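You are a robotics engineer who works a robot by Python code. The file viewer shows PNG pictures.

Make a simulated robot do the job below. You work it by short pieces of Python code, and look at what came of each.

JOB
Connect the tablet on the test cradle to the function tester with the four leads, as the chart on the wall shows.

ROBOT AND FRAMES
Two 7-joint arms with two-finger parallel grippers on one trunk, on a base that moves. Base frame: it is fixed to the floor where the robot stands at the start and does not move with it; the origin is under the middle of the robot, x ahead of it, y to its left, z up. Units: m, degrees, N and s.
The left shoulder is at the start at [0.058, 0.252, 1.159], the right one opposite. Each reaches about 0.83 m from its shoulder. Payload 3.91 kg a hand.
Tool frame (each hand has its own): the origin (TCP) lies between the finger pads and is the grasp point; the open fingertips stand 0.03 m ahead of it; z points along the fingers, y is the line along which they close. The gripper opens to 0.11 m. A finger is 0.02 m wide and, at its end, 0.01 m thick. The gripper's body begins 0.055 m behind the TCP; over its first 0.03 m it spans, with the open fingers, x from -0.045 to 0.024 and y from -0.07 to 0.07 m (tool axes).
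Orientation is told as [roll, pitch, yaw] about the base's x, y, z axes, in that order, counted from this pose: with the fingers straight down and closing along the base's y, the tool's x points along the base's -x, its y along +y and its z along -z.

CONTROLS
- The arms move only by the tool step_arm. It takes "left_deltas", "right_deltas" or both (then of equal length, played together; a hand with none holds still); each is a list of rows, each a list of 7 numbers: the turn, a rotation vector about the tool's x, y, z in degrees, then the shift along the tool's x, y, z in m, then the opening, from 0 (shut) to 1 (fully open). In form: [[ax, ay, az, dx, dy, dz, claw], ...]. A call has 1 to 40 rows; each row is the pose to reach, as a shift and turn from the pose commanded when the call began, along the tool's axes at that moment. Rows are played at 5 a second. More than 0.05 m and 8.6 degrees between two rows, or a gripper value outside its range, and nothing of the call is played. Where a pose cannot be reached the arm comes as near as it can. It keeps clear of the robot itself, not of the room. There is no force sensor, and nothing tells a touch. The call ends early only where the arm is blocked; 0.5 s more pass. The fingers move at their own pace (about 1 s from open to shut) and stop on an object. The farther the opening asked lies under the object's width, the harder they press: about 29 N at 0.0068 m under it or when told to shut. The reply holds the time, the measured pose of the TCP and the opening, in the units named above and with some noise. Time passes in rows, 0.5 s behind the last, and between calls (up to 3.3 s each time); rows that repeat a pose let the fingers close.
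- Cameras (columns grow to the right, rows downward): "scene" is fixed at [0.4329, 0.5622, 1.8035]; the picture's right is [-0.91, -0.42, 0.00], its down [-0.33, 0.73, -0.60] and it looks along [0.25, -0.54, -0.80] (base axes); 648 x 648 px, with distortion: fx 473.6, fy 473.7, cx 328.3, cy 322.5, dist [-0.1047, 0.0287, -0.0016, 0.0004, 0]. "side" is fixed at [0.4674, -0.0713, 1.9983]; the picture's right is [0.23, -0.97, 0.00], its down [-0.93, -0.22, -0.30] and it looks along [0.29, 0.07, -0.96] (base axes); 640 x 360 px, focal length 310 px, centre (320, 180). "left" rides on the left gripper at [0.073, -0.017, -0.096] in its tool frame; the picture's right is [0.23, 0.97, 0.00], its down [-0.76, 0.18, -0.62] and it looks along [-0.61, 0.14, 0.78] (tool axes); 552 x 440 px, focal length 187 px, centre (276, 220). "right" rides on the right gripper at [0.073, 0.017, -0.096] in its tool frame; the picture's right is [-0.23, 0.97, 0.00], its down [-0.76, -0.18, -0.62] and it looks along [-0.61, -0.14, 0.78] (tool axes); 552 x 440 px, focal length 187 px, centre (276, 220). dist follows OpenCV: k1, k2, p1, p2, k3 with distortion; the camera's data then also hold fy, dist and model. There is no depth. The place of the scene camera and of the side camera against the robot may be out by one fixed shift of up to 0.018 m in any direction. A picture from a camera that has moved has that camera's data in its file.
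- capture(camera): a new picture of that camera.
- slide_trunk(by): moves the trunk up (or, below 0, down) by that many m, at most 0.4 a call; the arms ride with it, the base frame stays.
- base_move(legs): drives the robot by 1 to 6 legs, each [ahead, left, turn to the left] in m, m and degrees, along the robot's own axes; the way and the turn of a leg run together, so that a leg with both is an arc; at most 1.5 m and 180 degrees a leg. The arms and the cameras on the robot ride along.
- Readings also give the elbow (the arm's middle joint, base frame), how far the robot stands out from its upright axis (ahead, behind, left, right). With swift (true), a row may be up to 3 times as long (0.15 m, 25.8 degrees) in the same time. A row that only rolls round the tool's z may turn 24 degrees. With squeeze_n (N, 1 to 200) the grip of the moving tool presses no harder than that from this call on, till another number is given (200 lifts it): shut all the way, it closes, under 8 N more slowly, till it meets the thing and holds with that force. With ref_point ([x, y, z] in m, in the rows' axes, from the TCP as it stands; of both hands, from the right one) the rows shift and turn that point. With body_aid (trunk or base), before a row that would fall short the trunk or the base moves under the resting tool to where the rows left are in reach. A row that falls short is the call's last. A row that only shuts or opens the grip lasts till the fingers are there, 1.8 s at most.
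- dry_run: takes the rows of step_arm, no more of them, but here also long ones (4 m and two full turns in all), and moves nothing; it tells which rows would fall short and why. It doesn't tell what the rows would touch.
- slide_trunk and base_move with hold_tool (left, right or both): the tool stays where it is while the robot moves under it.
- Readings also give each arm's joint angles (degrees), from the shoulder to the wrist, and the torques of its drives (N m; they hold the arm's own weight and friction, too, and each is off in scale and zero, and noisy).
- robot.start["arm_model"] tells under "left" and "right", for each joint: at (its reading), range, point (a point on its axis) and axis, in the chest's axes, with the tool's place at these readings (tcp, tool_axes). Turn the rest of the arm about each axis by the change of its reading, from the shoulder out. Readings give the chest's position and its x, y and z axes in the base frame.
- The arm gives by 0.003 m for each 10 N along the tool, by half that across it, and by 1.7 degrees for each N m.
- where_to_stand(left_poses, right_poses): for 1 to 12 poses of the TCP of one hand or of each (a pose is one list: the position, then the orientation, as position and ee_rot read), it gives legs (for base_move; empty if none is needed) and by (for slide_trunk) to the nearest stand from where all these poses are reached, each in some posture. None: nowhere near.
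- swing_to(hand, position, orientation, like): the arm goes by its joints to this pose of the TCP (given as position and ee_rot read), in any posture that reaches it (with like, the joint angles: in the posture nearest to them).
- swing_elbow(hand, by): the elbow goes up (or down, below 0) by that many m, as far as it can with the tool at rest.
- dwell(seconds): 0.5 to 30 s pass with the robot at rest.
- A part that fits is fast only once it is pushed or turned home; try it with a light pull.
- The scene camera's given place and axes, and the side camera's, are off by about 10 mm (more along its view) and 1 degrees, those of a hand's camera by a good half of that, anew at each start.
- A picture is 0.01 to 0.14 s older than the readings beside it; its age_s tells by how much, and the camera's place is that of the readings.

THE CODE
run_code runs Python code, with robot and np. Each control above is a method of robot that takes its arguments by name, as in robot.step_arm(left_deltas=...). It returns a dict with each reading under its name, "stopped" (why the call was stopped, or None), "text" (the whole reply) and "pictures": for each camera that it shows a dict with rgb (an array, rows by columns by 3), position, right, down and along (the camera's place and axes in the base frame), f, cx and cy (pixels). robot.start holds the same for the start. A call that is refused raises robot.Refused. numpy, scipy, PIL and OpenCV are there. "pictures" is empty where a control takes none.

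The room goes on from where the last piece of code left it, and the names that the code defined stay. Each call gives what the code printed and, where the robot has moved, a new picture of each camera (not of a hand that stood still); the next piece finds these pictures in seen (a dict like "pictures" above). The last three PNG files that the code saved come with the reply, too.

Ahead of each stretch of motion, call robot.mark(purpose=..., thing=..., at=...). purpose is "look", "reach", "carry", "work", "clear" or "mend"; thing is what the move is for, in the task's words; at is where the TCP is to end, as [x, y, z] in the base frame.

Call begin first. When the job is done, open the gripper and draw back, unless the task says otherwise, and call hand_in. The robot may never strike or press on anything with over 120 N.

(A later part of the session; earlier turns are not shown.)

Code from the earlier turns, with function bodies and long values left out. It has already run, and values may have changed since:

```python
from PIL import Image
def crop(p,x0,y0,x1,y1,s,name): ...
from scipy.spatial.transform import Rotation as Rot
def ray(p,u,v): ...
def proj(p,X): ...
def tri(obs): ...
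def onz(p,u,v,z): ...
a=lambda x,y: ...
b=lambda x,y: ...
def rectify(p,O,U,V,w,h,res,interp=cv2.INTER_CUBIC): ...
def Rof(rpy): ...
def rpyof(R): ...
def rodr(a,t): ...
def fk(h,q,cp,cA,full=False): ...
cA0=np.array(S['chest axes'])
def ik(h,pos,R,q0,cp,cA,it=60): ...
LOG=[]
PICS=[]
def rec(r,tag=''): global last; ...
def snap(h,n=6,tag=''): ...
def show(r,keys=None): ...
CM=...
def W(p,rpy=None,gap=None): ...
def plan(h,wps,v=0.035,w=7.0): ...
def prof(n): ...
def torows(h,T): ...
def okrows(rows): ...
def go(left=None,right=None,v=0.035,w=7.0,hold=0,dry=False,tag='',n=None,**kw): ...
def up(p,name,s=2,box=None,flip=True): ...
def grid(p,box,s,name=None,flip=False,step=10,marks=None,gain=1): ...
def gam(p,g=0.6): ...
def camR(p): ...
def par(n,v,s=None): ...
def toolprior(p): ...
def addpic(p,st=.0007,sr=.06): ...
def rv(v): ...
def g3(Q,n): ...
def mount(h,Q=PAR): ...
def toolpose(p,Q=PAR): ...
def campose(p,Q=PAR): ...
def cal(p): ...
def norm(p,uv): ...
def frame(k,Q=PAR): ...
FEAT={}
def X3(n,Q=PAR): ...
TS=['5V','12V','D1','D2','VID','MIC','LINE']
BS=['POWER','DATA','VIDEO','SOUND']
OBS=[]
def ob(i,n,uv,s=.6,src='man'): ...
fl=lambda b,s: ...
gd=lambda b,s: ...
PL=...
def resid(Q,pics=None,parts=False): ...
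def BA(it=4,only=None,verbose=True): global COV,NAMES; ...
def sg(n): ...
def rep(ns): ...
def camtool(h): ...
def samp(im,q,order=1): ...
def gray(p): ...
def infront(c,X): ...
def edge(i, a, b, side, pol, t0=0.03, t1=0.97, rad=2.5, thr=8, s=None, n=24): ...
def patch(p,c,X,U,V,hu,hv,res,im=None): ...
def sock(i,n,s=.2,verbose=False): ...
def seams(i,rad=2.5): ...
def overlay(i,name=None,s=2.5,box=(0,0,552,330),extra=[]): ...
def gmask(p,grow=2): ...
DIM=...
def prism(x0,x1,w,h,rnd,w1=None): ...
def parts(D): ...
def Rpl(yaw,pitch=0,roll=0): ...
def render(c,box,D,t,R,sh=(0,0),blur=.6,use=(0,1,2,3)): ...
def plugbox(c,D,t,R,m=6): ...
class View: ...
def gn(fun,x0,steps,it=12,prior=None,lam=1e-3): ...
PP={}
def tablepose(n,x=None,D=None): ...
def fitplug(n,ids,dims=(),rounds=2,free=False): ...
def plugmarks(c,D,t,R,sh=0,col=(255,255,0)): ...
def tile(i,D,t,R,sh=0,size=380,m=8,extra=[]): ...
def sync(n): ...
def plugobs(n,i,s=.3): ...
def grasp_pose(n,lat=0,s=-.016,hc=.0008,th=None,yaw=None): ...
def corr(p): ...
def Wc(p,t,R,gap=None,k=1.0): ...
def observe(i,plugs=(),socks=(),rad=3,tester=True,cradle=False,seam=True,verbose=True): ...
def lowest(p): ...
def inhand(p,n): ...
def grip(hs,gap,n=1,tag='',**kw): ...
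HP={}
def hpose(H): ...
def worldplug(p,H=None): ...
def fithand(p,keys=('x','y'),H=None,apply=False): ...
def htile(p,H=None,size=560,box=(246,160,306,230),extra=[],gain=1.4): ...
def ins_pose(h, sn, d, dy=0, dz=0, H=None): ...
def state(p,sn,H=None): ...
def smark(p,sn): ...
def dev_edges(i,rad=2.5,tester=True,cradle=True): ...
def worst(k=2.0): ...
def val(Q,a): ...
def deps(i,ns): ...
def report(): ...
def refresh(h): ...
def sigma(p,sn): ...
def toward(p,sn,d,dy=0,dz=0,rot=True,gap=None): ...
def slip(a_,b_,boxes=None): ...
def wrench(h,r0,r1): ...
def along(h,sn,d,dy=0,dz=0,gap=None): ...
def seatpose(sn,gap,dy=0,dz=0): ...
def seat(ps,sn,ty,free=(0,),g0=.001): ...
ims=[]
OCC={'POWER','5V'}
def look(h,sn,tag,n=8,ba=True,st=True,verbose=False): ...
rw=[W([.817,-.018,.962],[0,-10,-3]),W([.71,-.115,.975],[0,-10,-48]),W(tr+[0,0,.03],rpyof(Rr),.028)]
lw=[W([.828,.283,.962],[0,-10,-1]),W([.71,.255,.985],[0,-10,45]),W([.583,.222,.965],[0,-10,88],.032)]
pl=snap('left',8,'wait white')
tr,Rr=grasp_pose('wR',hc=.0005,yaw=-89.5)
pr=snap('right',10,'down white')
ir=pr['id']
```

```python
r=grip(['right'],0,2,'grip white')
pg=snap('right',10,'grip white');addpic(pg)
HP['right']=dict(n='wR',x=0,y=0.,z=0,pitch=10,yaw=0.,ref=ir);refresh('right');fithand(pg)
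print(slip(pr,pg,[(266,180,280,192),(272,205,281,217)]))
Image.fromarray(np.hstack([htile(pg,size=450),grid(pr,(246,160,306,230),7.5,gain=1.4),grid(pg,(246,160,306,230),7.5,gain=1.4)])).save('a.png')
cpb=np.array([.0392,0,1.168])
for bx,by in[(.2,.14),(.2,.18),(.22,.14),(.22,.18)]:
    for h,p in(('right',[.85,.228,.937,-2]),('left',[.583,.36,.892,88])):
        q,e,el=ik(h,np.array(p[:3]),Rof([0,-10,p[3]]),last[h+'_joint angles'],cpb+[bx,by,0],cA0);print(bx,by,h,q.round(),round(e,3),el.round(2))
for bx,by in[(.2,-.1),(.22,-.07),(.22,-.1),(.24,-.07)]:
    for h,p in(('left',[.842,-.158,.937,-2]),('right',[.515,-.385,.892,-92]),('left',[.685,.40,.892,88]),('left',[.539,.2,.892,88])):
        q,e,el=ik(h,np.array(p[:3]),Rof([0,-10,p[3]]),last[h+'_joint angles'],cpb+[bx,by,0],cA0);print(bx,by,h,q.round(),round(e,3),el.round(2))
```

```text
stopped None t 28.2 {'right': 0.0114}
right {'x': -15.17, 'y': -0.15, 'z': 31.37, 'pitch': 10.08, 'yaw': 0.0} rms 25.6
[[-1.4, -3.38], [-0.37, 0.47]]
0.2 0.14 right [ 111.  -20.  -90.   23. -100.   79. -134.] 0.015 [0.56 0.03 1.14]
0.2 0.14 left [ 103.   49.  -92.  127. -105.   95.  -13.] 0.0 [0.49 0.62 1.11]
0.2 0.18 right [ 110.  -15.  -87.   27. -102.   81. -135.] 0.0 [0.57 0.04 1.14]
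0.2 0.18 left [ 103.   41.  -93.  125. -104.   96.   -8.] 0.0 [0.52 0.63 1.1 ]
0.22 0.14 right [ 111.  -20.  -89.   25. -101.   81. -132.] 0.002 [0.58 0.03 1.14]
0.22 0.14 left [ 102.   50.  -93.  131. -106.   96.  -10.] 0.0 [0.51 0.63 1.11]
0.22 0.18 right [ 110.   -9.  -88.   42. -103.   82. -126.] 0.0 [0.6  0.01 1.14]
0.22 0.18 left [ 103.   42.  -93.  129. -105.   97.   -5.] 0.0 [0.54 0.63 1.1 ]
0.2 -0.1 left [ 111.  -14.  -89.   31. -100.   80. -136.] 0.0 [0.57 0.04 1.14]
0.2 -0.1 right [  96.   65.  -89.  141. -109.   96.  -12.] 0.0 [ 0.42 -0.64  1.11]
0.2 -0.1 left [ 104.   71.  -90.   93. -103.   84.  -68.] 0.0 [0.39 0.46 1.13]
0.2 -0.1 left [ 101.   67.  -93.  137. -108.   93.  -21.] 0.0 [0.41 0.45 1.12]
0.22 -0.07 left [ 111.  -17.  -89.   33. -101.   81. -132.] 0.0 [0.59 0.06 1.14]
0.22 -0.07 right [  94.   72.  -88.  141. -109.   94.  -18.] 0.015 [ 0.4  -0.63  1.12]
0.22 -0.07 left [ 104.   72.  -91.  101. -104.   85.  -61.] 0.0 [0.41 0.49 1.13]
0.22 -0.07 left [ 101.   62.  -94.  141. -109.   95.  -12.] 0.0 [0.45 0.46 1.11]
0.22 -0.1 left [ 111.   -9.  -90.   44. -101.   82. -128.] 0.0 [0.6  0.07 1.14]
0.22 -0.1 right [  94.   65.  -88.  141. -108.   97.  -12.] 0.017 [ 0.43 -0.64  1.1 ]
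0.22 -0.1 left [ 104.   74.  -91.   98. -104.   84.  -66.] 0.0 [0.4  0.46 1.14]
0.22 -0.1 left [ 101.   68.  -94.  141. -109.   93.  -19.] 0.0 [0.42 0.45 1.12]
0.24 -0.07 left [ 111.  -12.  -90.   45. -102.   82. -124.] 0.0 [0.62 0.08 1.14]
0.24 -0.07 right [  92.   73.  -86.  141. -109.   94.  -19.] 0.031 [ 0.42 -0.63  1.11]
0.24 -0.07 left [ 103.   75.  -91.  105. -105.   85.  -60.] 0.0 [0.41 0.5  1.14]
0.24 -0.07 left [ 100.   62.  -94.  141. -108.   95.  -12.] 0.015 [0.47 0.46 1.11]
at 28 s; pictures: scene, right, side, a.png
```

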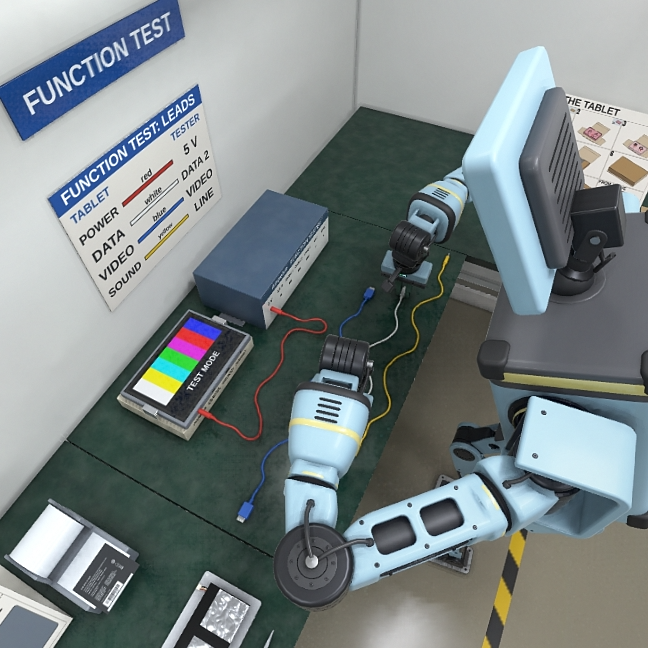

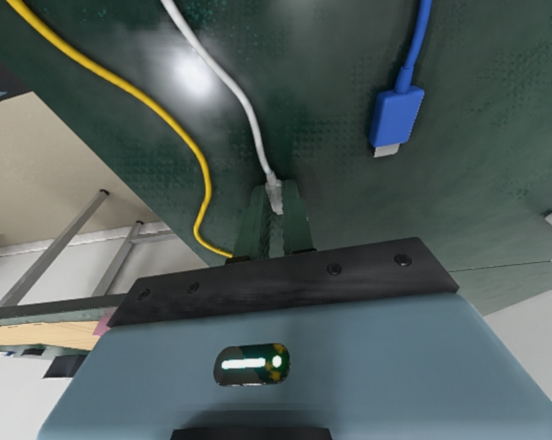

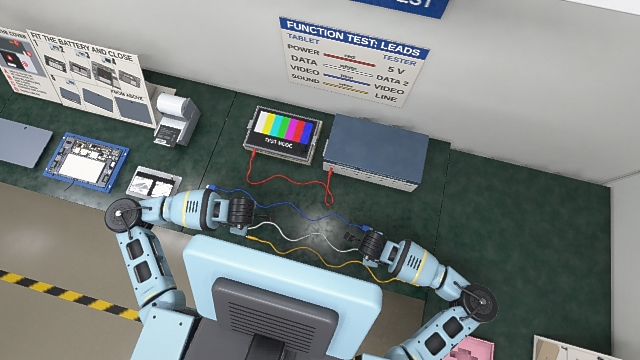

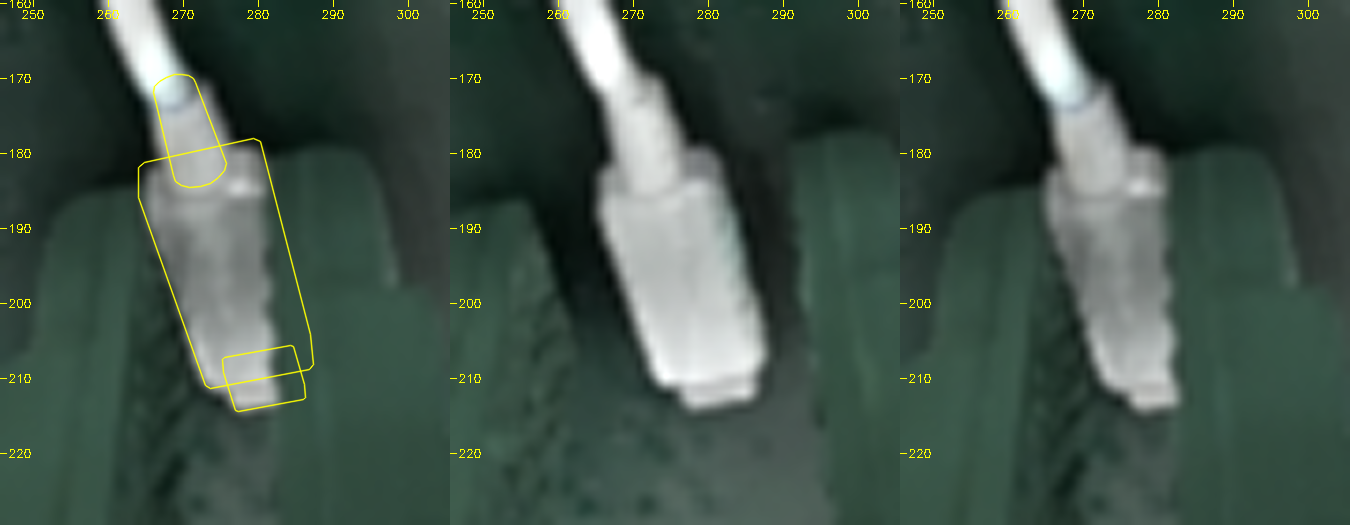

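```python
DIM['C'].update(w=.012,h=.006);DIM['r'].update(w=.0101,h=.0101)
def base(leg,tag='',**kw):
    b0=np.array(last['robot x, y, heading']);r=robot.base_move(legs=[leg],**kw);b1=np.array(r['robot x, y, heading'])
    Rz=Rot.from_euler('z',b1[2]-b0[2],degrees=True).as_matrix()
    for h in CM:
        CM[h]['p']=Rz@(CM[h]['p']-[b0[0],b0[1],0])+[b1[0],b1[1],0];CM[h]['R']=Rz@CM[h]['R']
    rec(r,tag);LOG[-1]['cmd']={h:dict(c) for h,c in CM.items()}
    print('base',b1,r['stopped'],r['time'],{h:((np.array(r[h+'_position'])-CM[h]['p'])*1e3).round(1) for h in CM});return r
refresh('right');tr,Rr=ins_pose('right','DATA',.012);print(tr)
robot.mark(purpose='carry',thing='white lead, small plug to DATA',at=[float(x) for x in tr])
r=go(right=[W([.589,-.222,.92],[0,-10,-87]),W([.64,-.17,.985],[0,-10,-55])],v=.028,tag='lift white')
r=base([.02,.2,0],'step left')
rw=[W([.75,.17,.965],[0,-10,-18]),W([.795,.224,.941],[0,-10,-3]),W(tr,rpyof(Rr))]
rr=go(right=rw,v=.028,dry=True)
if 'every row' in rr['text']:
    r=go(right=rw,v=.028,tag='carry white')
    pr=look('right','DATA','front white',verbose=True);sigma(pr,'DATA')
    Image.fromarray(np.hstack([htile(pr,size=450,box=(246,165,306,235),extra=smark(pr,'DATA')),grid(pr,(246,165,306,235),7.5,gain=1.4),grid(pg,(246,165,306,235),7.5,gain=1.4)])).save('a.png')
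    overlay(pr['id'],'b.png',2.3,(0,130,552,290))
```

```text
[0.8196 0.2291 0.9371]
rows 8 stopped None t 30.2
["right joints allow a turn about the tool's z of: [220.0, -120.0]"]
right cmd [ 0.64  -0.17   0.985] [  0. -10. -55.] err mm [-1.6 -1.1  0.5] rot [-0.2, -10.0, -55.1] gap 0.0114 q [113.3, 39.2, -86.0, 118.6, -96.5, 100.4, -46.3]
base [ 0.2198  0.196  -0.1   ] None 32.7 {'left': array([-1.4,  1.7,  1.3]), 'right': array([0.2, 0.6, 0. ])}
dry 11 every row is in reach
rows 11 stopped None t 35.2
["right joints allow a turn about the tool's z of: [310.0, -50.0]"]
right cmd [0.8196 0.2291 0.9371] [ -0.  -10.1  -1.8] err mm [1.  0.8 1. ] rot [0.2, -10.1, -2.2] gap 0.0114 q [110.4, -0.2, -89.3, 60.3, -102.9, 83.8, -116.7]
34 {'Cb': 21, 'Bb': 21, 'CL': 6, 'CR': 5, 'seam': (23, 0), 'socks': ['SOUND']}
right DATA: tip before face 11.23, left 1.50, up 0.42 mm; yaw -0.34 pitch 0.01 roll 0.14
  id 34 cmd-actual mm [-0.8 -1.6 -0.5] [-0.14  0.01  0.34]
  sigma mm [0.46 0.25 0.46]
at 35 s; pictures: scene, right, left, side, a.png, b.png
```

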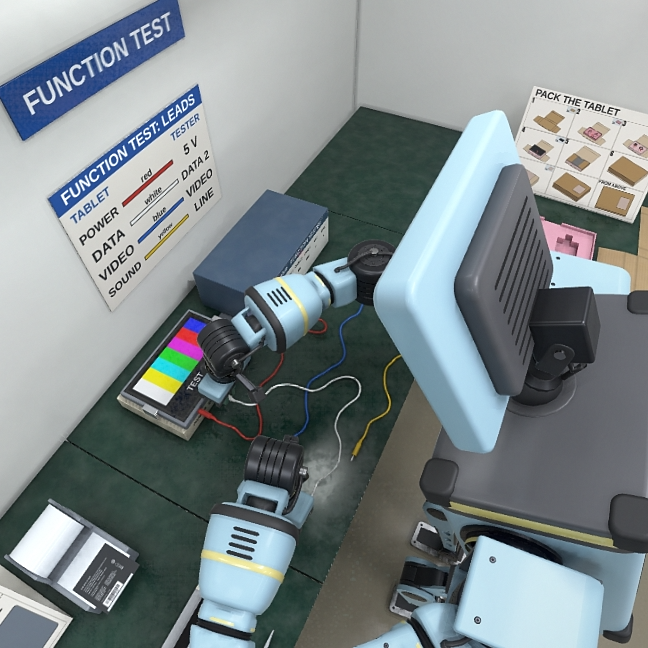

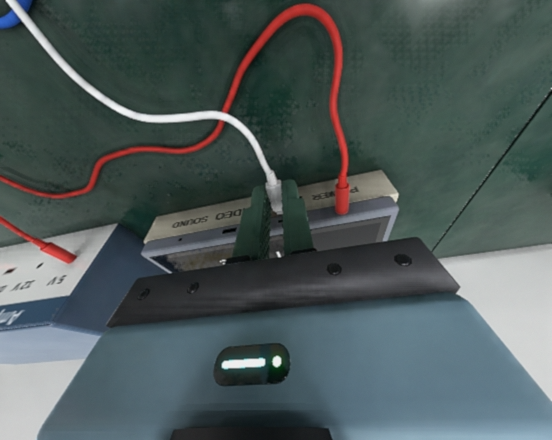

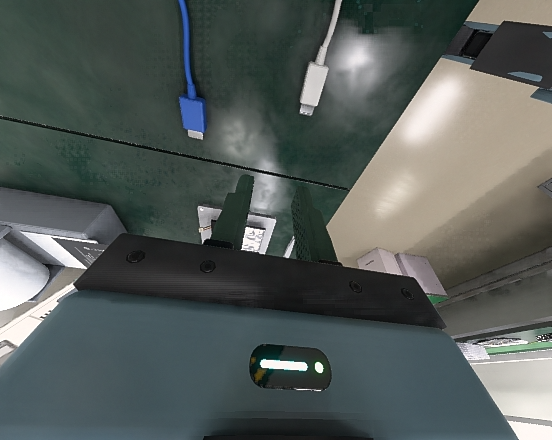

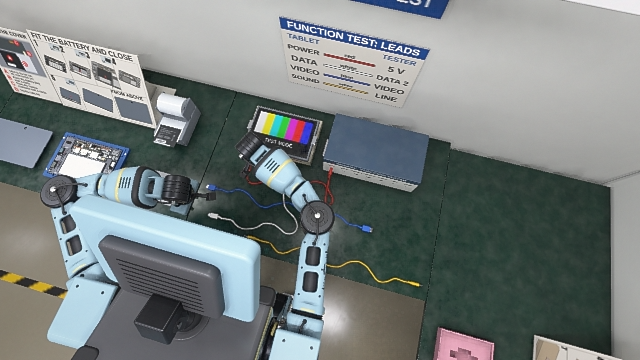

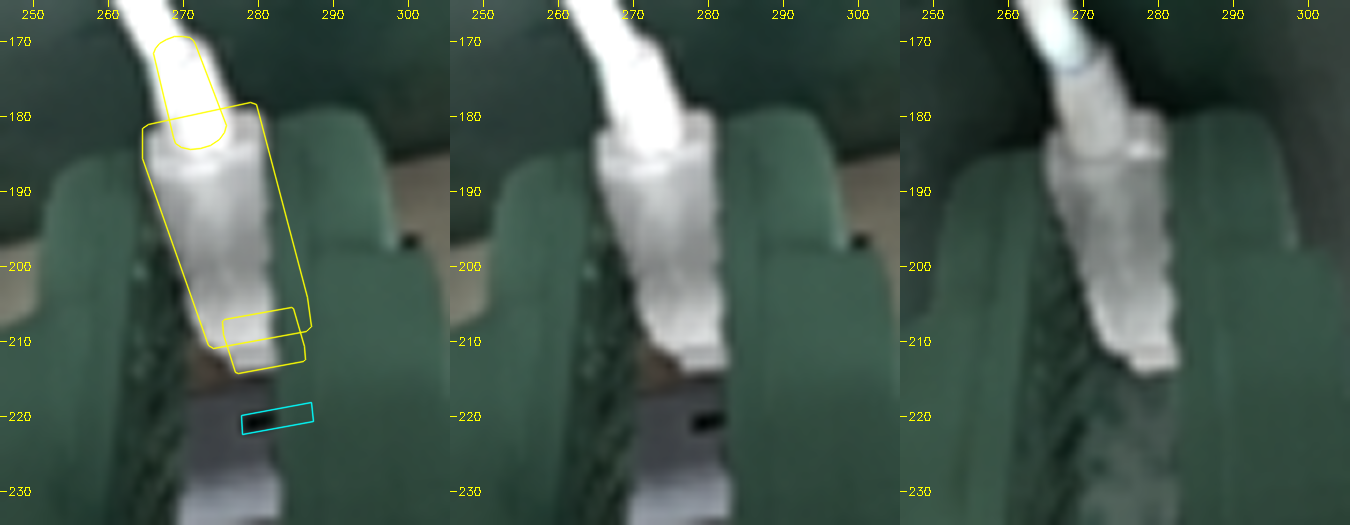

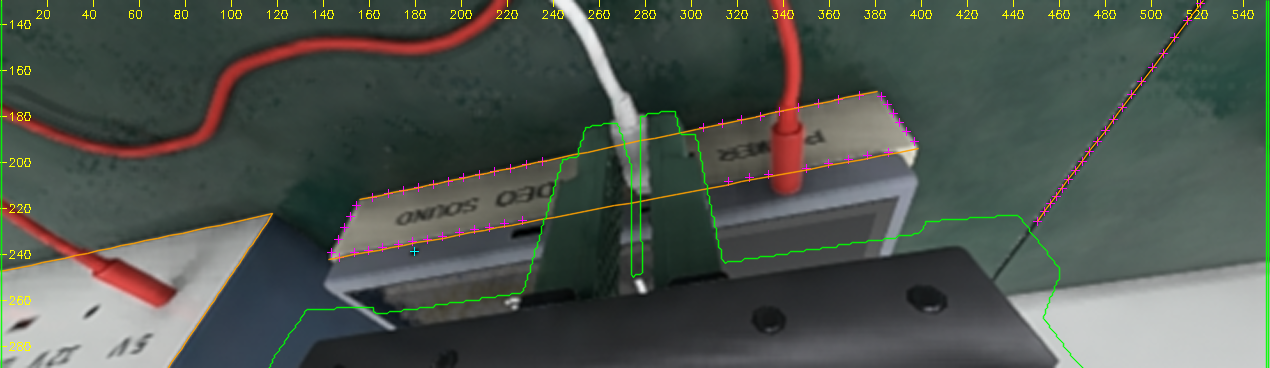

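```python
BZ=.0006
r=go(right=[toward(pr,'DATA',.0025,dz=BZ)],v=.006,tag='near white')
pr=look('right','DATA','near white');free=r;pr0=pr
Image.fromarray(np.hstack([htile(pr,size=420,box=(266,198,296,228),extra=smark(pr,'DATA')),grid(pr,(266,198,296,228),14,gain=1.4)])).save('a.png')
```

```text
rows 3 stopped None t 36.1
["right joints allow a turn about the tool's z of: [300.0, -50.0]"]
right cmd [0.8283 0.2272 0.9373] [ -0.1 -10.1  -1.5] err mm [ 1.3 -0.5  0.9] rot [0.1, -10.0, -1.7] gap 0.0114 q [110.4, -1.0, -89.2, 57.3, -102.7, 83.4, -119.4]
right DATA: tip before face 1.96, left -0.72, up 0.22 mm; yaw 0.18 pitch 0.01 roll 0.11
  id 35 cmd-actual mm [-1.2 -0.7 -0.1] [-0.25  0.02  0.16]
at 36 s; pictures: scene, right, side, a.png
```

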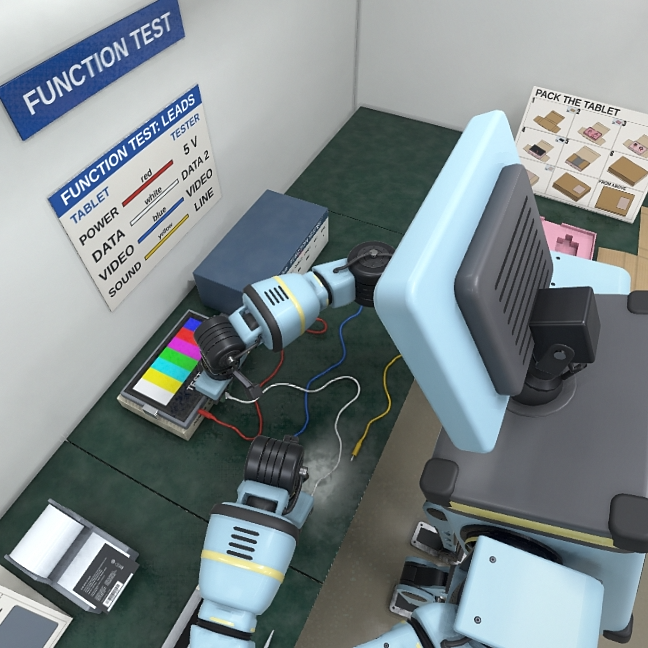

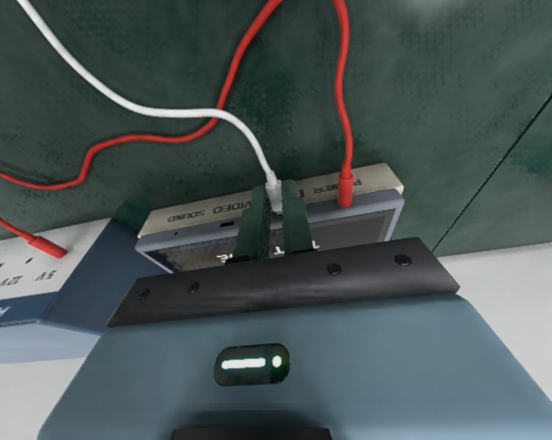

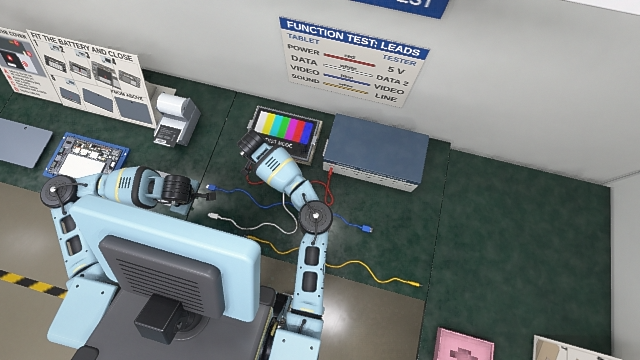

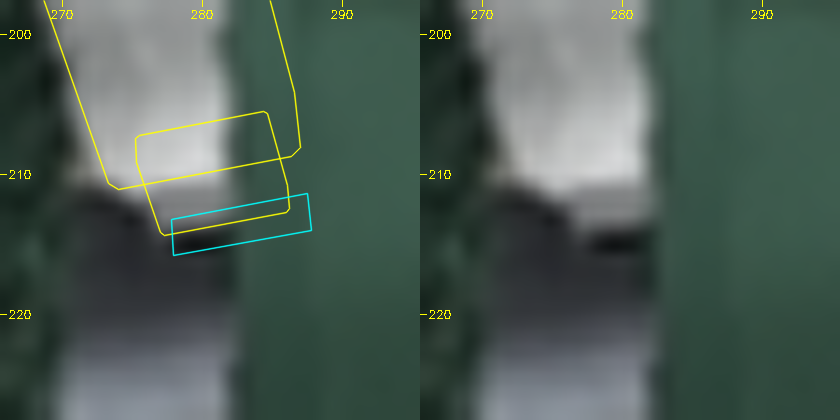

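```python
robot.mark(purpose='work',thing='white lead into DATA',at=[float(x) for x in ins_pose('right','DATA',-.0066)[0]])
r=go(right=[toward(pr,'DATA',.0012,dz=BZ),toward(pr,'DATA',-.0065,dz=BZ)],v=.002,tag='enter white')
print(wrench('right',free,r)[0]);pr=look('right','DATA','enter white');print(slip(pr0,pr,[(263,176,281,192)]))
Image.fromarray(np.hstack([htile(pr,size=420,box=(266,198,296,228),extra=smark(pr,'DATA')),grid(pr,(266,198,296,228),14,gain=1.4)])).save('a.png')
```

```text
rows 6 stopped None t 37.4
["right joints allow a turn about the tool's z of: [300.0, -50.0]"]
right cmd [0.8368 0.2278 0.9377] [ -0.3 -10.1  -1.6] err mm [-3.9  1.  -0.3] rot [-0.6, -9.5, -1.8] gap 0.0114 q [110.5, -2.8, -89.3, 53.5, -102.2, 83.8, -121.4]
[ 8.9  1.6 -0.8]
right DATA: tip before face -2.13, left 0.57, up 0.07 mm; yaw 0.10 pitch -0.55 roll -0.49
  id 36 cmd-actual mm [ 2.9 -1.6  0.2] [ 0.23 -0.54  0.05]
[[-0.06, 0.21]]
at 37 s; pictures: scene, right, side, a.png
```

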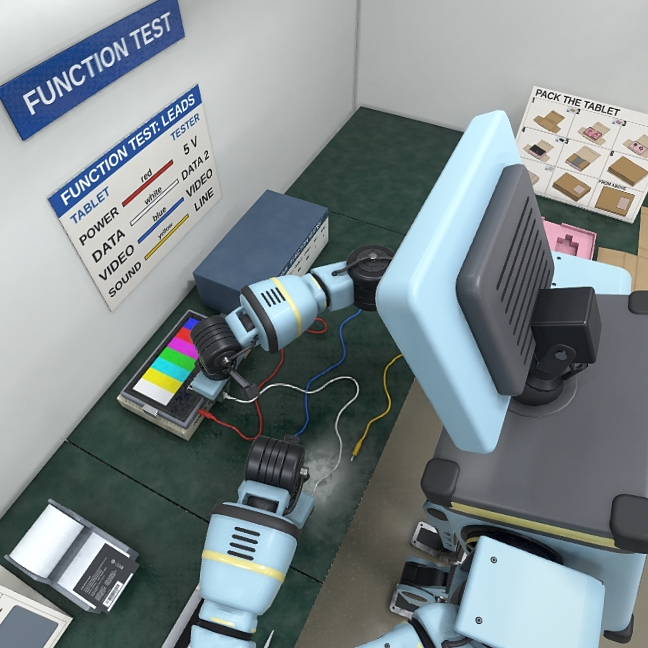

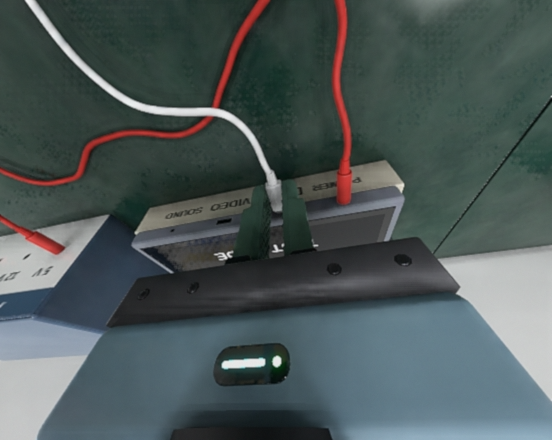

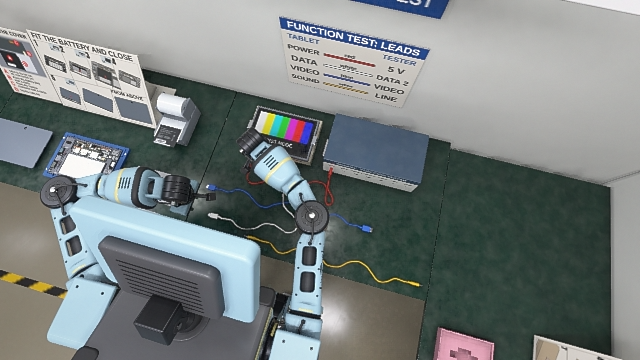

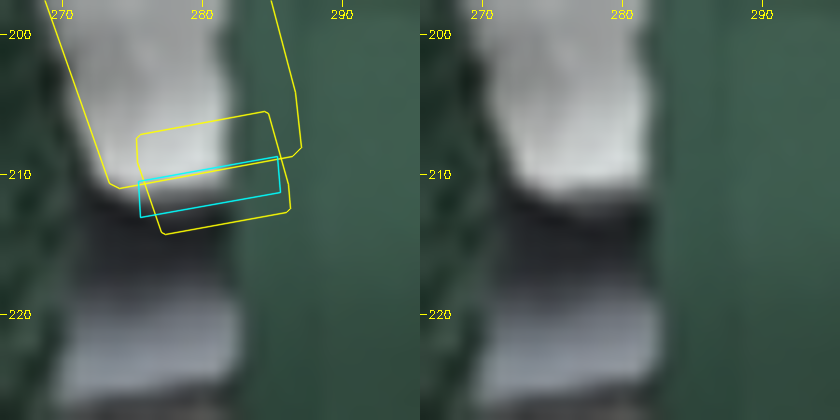

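```python
r=go(right=[along('right','DATA',.012)],v=.003,tag='home white')
print(wrench('right',free,r)[0]);pr=look('right','DATA','home white');print(slip(pr0,pr,[(263,176,281,192)]))
Image.fromarray(np.hstack([htile(pr,size=420,box=(266,198,296,228),extra=smark(pr,'DATA')),grid(pr,(266,198,296,228),14,gain=1.4)])).save('a.png')
```

```text
rows 6 stopped None t 38.9
["right joints allow a turn about the tool's z of: [300.0, -40.0]"]
right cmd [0.8488 0.2274 0.9377] [ -0.3 -10.1  -1.6] err mm [-10.9   2.    1. ] rot [-0.8, -8.1, -1.6] gap 0.0114 q [110.5, -5.0, -88.9, 48.0, -101.0, 84.4, -125.0]
[29.2  4.8 -1.8]
right DATA: tip before face -6.29, left 0.46, up 0.03 mm; yaw 0.16 pitch -1.79 roll -0.75
  id 37 cmd-actual mm [10.2 -1.9 -0.4] [ 0.45 -1.79 -0.  ]
[[-0.17, 0.06]]
at 39 s; pictures: scene, right, side, a.png
```

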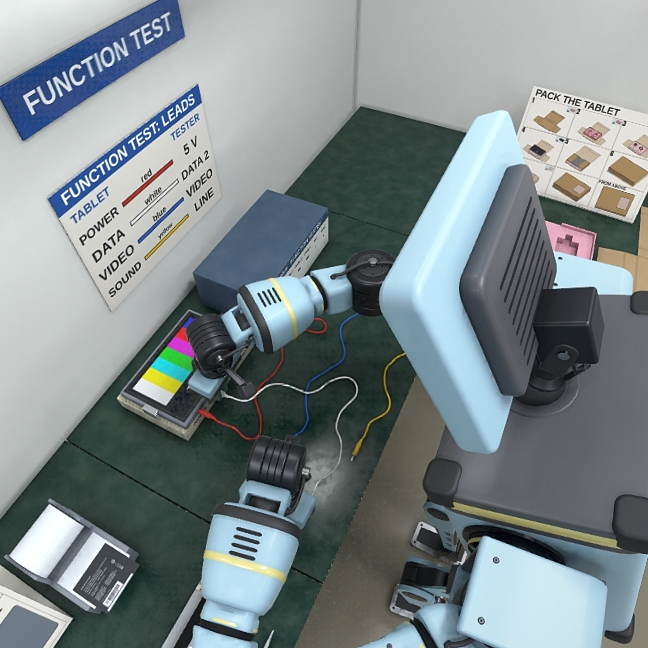

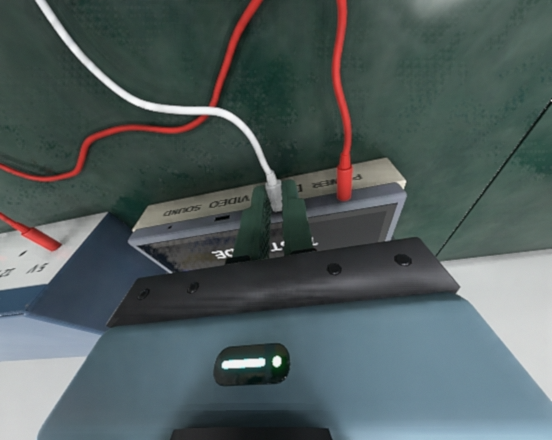

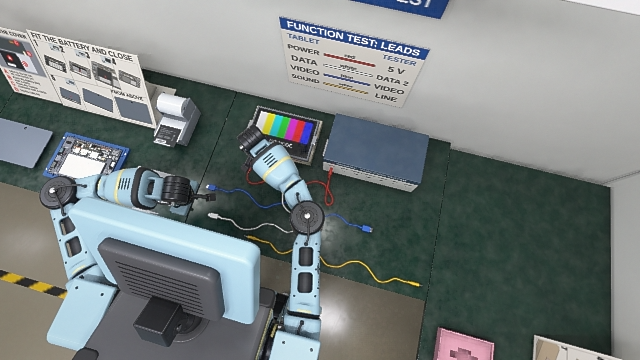

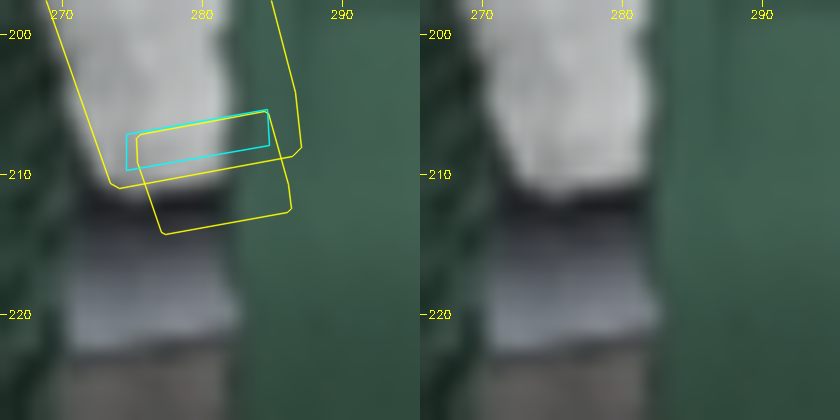

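```python
robot.mark(purpose='work',thing='white lead at DATA, light pull',at=[.835,.228,.938])
r=go(right=[along('right','DATA',-.0138)],v=.005,tag='pull white')
print(wrench('right',free,r)[0]);pr=look('right','DATA','pull white');ok=state(pr,'DATA')[0]<-5.4
if ok:
    robot.mark(purpose='clear',thing='white lead at DATA',at=[.64,-.105,1.0])
    r=grip(['right'],.034,1,'release white');OCC.add('DATA')
    pr=look('right','DATA','released',st=False);seat([pr],'DATA','C',(0,1))
    pl=snap('left',8,'over white');addpic(pl);il=pl['id'];seams(il)
    print({n:plugobs(n,il) for n in('wL','bL')});BA(2)
    for n in PL:sync(n)
    fitplug('wL',[il],('L','w','ml','mw'),2);fitplug('bL',[il],(),2)
    Image.fromarray(np.hstack([tile(il,DIM['A'],*tablepose('wL'),size=420),tile(il,DIM['b'],*tablepose('bL'),size=420)])).save('a.png');worst(3)
```

```text
rows 4 stopped None t 39.9
["right joints allow a turn about the tool's z of: [300.0, -50.0]"]
right cmd [0.835  0.2279 0.9377] [ -0.3 -10.1  -1.6] err mm [2.2 1.  0.4] rot [-0.3, -10.2, -1.8] gap 0.0114 q [110.6, -2.4, -89.4, 54.1, -102.7, 83.1, -121.2]
[-1.6 -1.4 -0.3]
right DATA: tip before face -6.17, left 0.43, up 0.19 mm; yaw 0.14 pitch 0.30 roll -0.33
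  id 38 cmd-actual mm [-2.4 -1.3  0.5] [0.09 0.31 0.02]
right DATA: tip before face -6.17, left 0.43, up 0.19 mm; yaw 0.14 pitch 0.30 roll -0.33
stopped None t 40.4 {'right': 0.0346}
seat DATA [39] gap,dy,dz mm [0.1  0.16 0.  ] rms 25.2
{'wL': [0.2, -0.4], 'bL': [1.3, 0.3]}
BA n 2930 rms 0.41 med 0.14
wL [40] [ 0.5829  0.3797 90.0325] {'L': np.float64(26.8), 'w': np.float64(15.3), 'ml': np.float64(8.9), 'mw': np.float64(11.9)} rms 15.4 
bL [40] [ 0.6842  0.4219 89.0381] {} rms 10.0 
res 5 PtL [ 2.8 -1.2]
res 1 wR [-3.3  0.2]
at 40 s; pictures: scene, right, side, a.png
```

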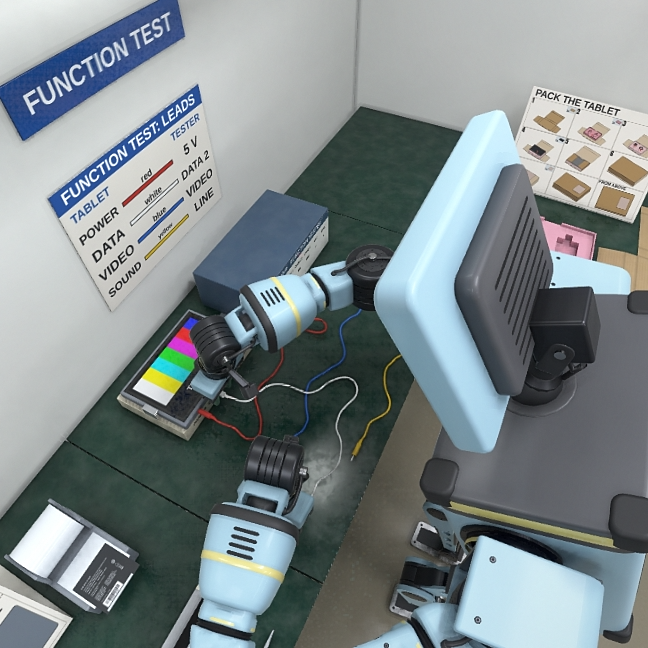

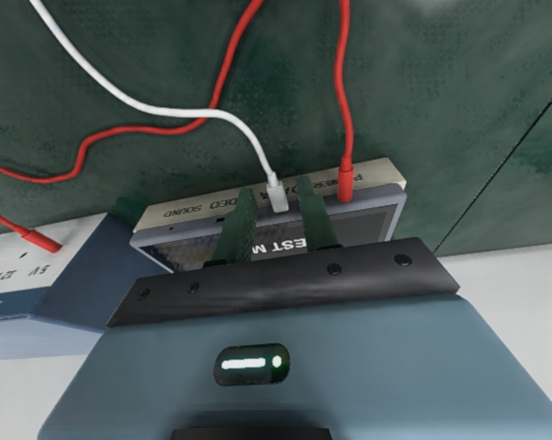

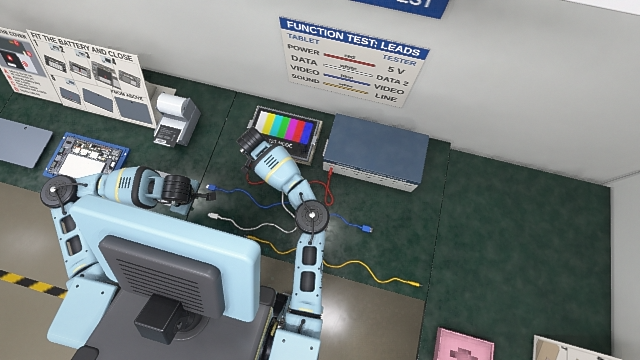

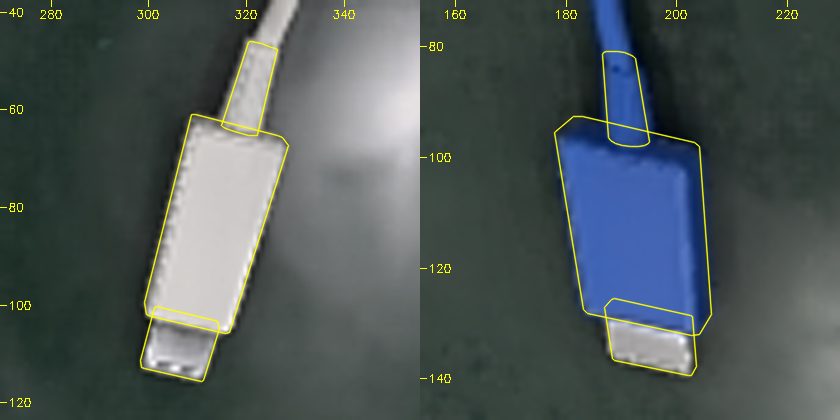

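```python
DIM['A'].update(L=.0275,w=.0155,h=.0075,ml=.009,mw=.012)
sync('wL');fitplug('wL',[il],(),2)
tl,Rl=grasp_pose('wL',hc=.0008);print(tl,corr(pl)[0])
e=Wc(pl,tl,Rl,.032,.7)
lw=[W(e[0]+[.003,.008,.035],e[1],.032),W(e[0]+[0,0,.012],e[1]),e]
rw=[W([.826,.226,.965],[0,-10,-3]),W([.73,.07,.995],[0,-10,-45]),W([.66,-.105,.99],[0,-10,-90],.038)]
go(left=lw,right=rw,dry=True)
robot.mark(purpose='reach',thing='white lead, wide plug',at=[float(x) for x in tl])
r=go(left=lw,right=rw,tag='down white A')
pl=snap('left',10,'down white A');addpic(pl);il=pl['id']
pr=snap('right',6,'aside');addpic(pr);observe(pr['id'],['bR'],tester=False)
observe(il,['wL','bL'],tester=False,seam=True);BA(2)
for n in PL:sync(n)
print(corr(pl)[0],lowest(pl),inhand(pl,'wL')[0])
Image.fromarray(np.hstack([tile(il,DIM['A'],*tablepose('wL'),size=420),tile(il,DIM['b'],*tablepose('bL'),size=420)])).save('a.png')
```

```text
wL [40] [ 0.583   0.3799 89.9177] {} rms 16.5 
[0.5829 0.3589 0.8927] [-0.     -0.0023 -0.0008]
dry 16 every row is in reach
rows 16 stopped None t 44.1
["left joints allow a turn about the tool's z of: [170.0, -170.0]", "right joints allow a turn about the tool's z of: [200.0, -140.0]"]
left cmd [0.5829 0.3573 0.8922] [ -0.3 -10.   90. ] err mm [-0.1  3.1  0.5] rot [0.3, -10.0, 90.1] gap 0.0327 q [101.7, 38.2, -92.4, 127.2, -103.9, 98.0, -0.5]
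right cmd [ 0.66  -0.105  0.99 ] [ -0. -10. -90.] err mm [-0.5  1.3  1.2] rot [-0.1, -9.9, -90.0] gap 0.0387 q [111.6, 58.1, -83.5, 117.6, -94.4, 102.9, -31.2]
42 {'seam': (0, 0), 'bR': [-0.2, -0.3]}
41 {'seam': (18, 0), 'wL': [-0.4, -0.1], 'bL': [-0.2, -0.2]}
BA n 2954 rms 0.41 med 0.14
[ 0.0003 -0.0033 -0.0006] [np.float64(0.0007), np.float64(0.0009)] [-0.0141 -0.0008  0.0312]
at 44 s; pictures: scene, right, left, side, a.png
```

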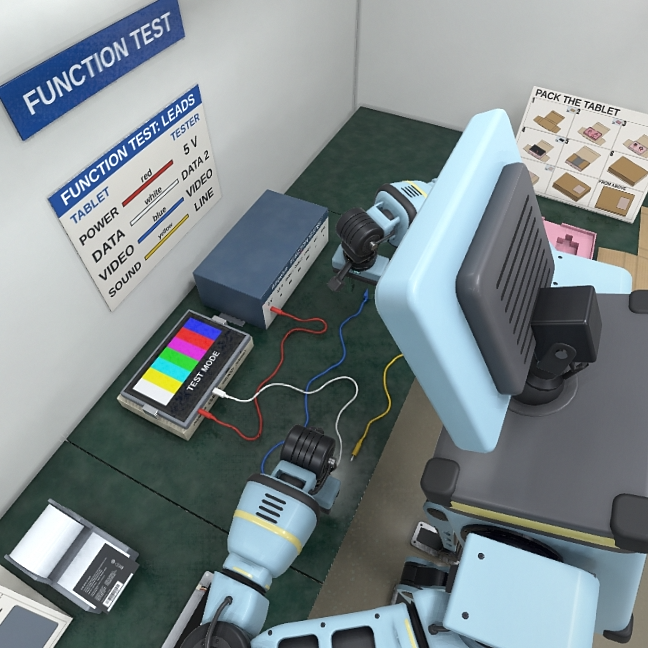

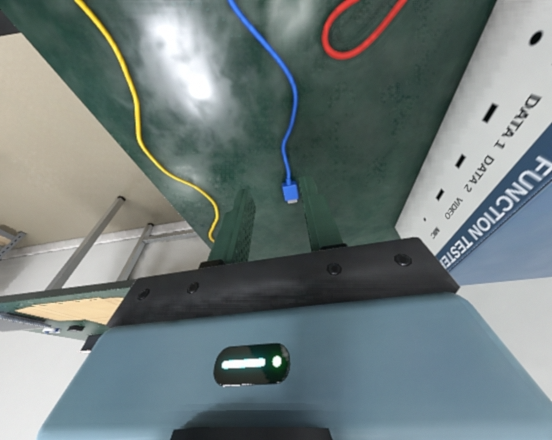

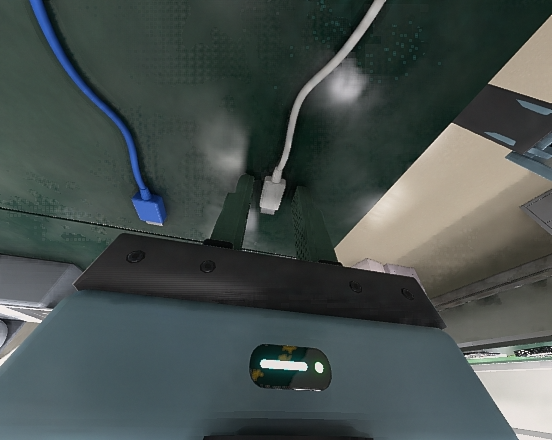

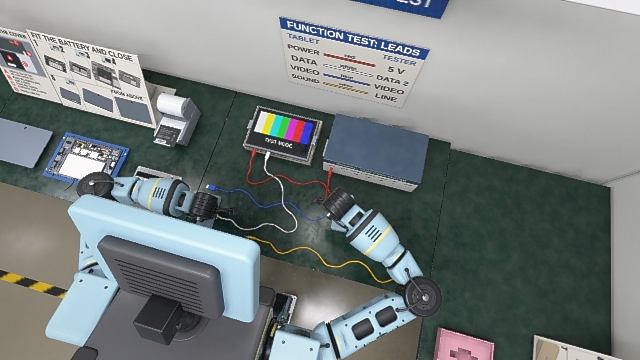

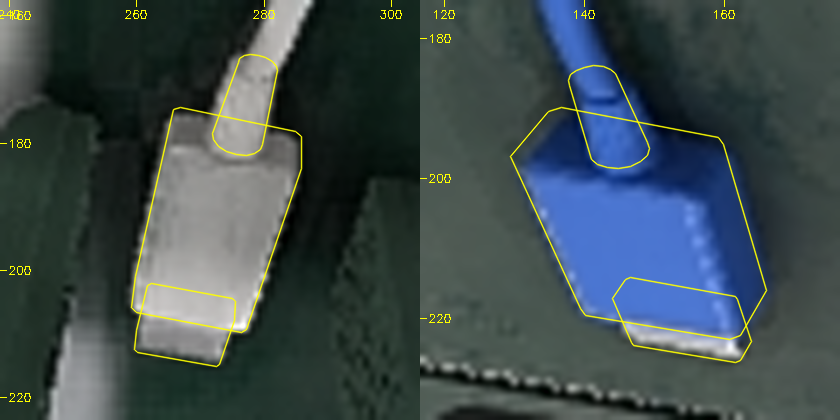

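```python
r=grip(['left'],0,2,'grip white A')
pg=snap('left',10,'grip white A');addpic(pg)
HP['left']=dict(n='wL',x=0,y=0.,z=0,pitch=10,yaw=0.,ref=il);refresh('left');fithand(pg)
Image.fromarray(np.hstack([htile(pg,size=450),grid(pl,(246,160,306,230),7.5,gain=1.4),grid(pg,(246,160,306,230),7.5,gain=1.4)])).save('a.png')
cs,cd=cal(PICS[6]),cal(PICS[7])
print('sign top corner',tri([(cs,(531,87)),(cd,(535,336))]),'bottom',onz(cs,500,185,.861),onz(cs,645,222,.861),'elbow',r['right_elbow'],r['stands out'])
print('tray',onz(cs,498,250,.861),onz(cs,511,208,.89))
```

```text
stopped None t 45.1 {'left': 0.0148}
left {'x': -14.12, 'y': 0.0, 'z': 31.2, 'pitch': 10.16, 'yaw': 0.0} rms 29.8
sign top corner (array([ 0.4489, -0.5109,  1.3136]), [0.0019, 0.0019]) bottom [ 0.4436 -0.8012  0.861 ] [-0.0141 -0.8244  0.861 ] elbow [0.4759, -0.3193, 1.1535] [0.496, 0.281, 0.497, 0.587]
tray [ 0.3907 -0.497   0.861 ] [ 0.3915 -0.6601  0.89  ]
at 45 s; pictures: scene, left, side, a.png
```

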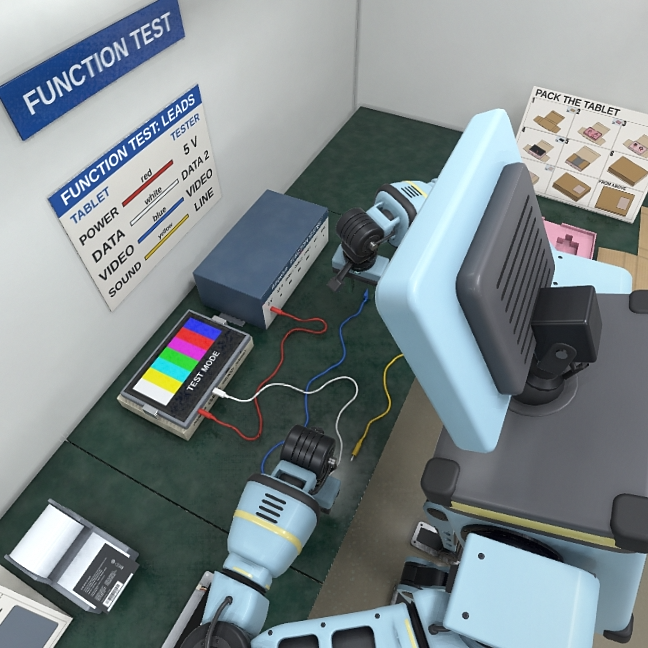

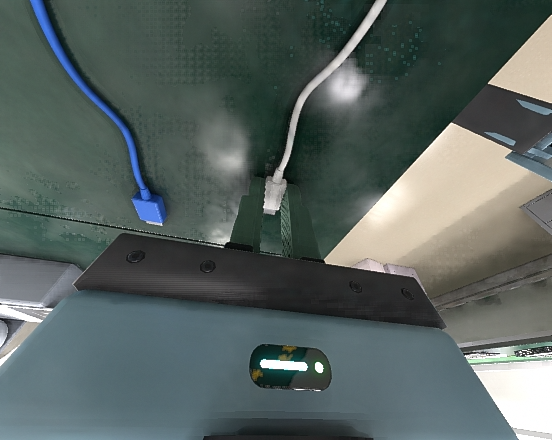

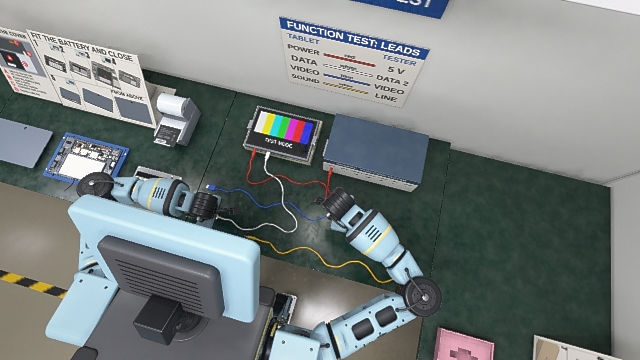

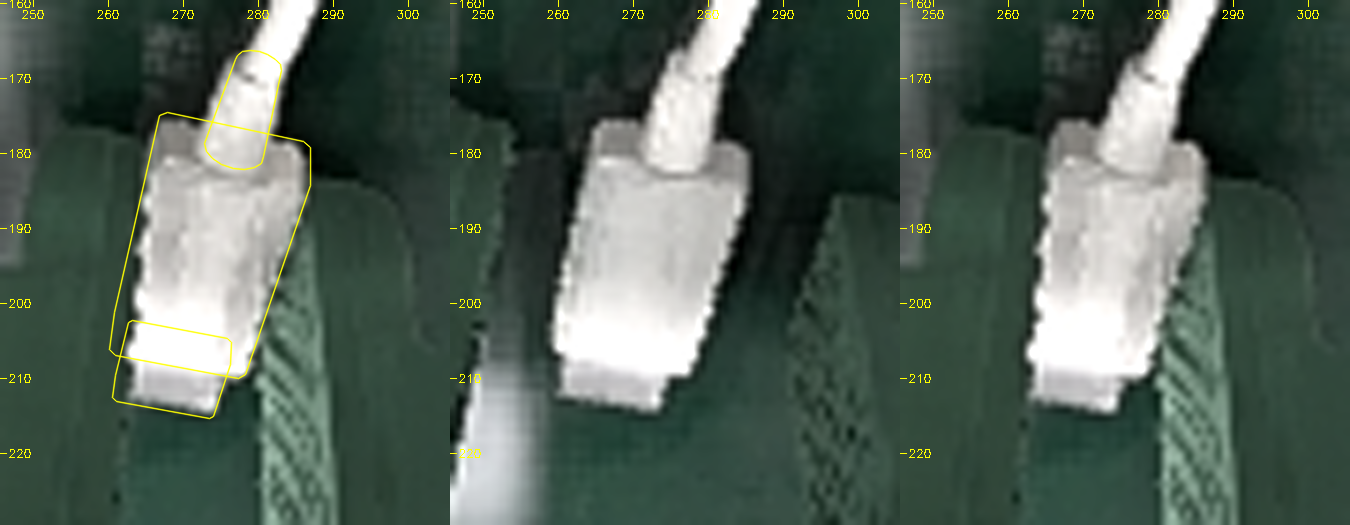

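```python
DIM['A'].update(ml=.0083)
BZ=.0003
tl,Rl=ins_pose('left','D2',.010);print(tl)
robot.mark(purpose='carry',thing='white lead, wide plug to DATA 2',at=[float(x) for x in tl])
r=go(left=[W([.585,.354,.92],[0,-10,86]),W([.635,.30,.99],[0,-10,52])],v=.028,tag='lift white A')
r=base([0,-.29,0],'step right')
lw=[W([.74,-.11,.97],[0,-10,14]),W([.785,-.154,.942],[0,-10,0]),W(tl,rpyof(Rl))]
rr=go(left=lw,v=.028,dry=True)
if 'every row' in rr['text']:
    r=go(left=lw,v=.028,tag='carry white A')
    pl=look('left','D2','front white A',verbose=True);sigma(pl,'D2')
    Image.fromarray(np.hstack([htile(pl,size=450,box=(246,165,306,235),extra=smark(pl,'D2'),gain=1),grid(pl,(246,165,306,235),7.5),grid(pg,(246,165,306,235),7.5)])).save('a.png')
    overlay(pl['id'],'b.png',2.3,(0,130,552,290))
```

```text
[ 0.8089 -0.158   0.9369]
rows 8 stopped None t 47.2
["left joints allow a turn about the tool's z of: [130.0, -210.0]"]
left cmd [0.635 0.3   0.99 ] [  0. -10.  52.] err mm [-0.2  3.1 -0.7] rot [0.1, -9.9, 51.7] gap 0.0148 q [117.0, 28.5, -88.4, 118.6, -93.1, 99.3, -38.5]
base [ 0.2206 -0.0942  0.1   ] None 50.4 {'left': array([-1.5,  2.4,  0.7]), 'right': array([-2. ,  2.6,  0.5])}
dry 11 every row is in reach
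rows 11 stopped None t 52.9
["left joints allow a turn about the tool's z of: [50.0, -310.0]"]
left cmd [ 0.8089 -0.158   0.9369] [ -0.  -10.2  -1.8] err mm [-2.1  0.9  0.6] rot [0.0, -9.7, -1.9] gap 0.0148 q [112.0, -4.7, -91.4, 58.2, -100.4, 82.8, -118.3]
44 {'Pb': 21, 'Pm': 21, 'PL': 13, 'PR': 23, 'Cb': 23, 'Bb': 19, 'socks': ['12V', 'VID', 'MIC', 'LINE']}
left D2: tip before face 12.90, left 1.68, up 0.73 mm; yaw 0.02 pitch -0.35 roll 0.06
  id 44 cmd-actual mm [ 2.6 -1.7 -0.8] [-0.07 -0.35 -0.02]
  sigma mm [0.5  0.18 0.43]
at 53 s; pictures: scene, right, left, side, a.png, b.png
```

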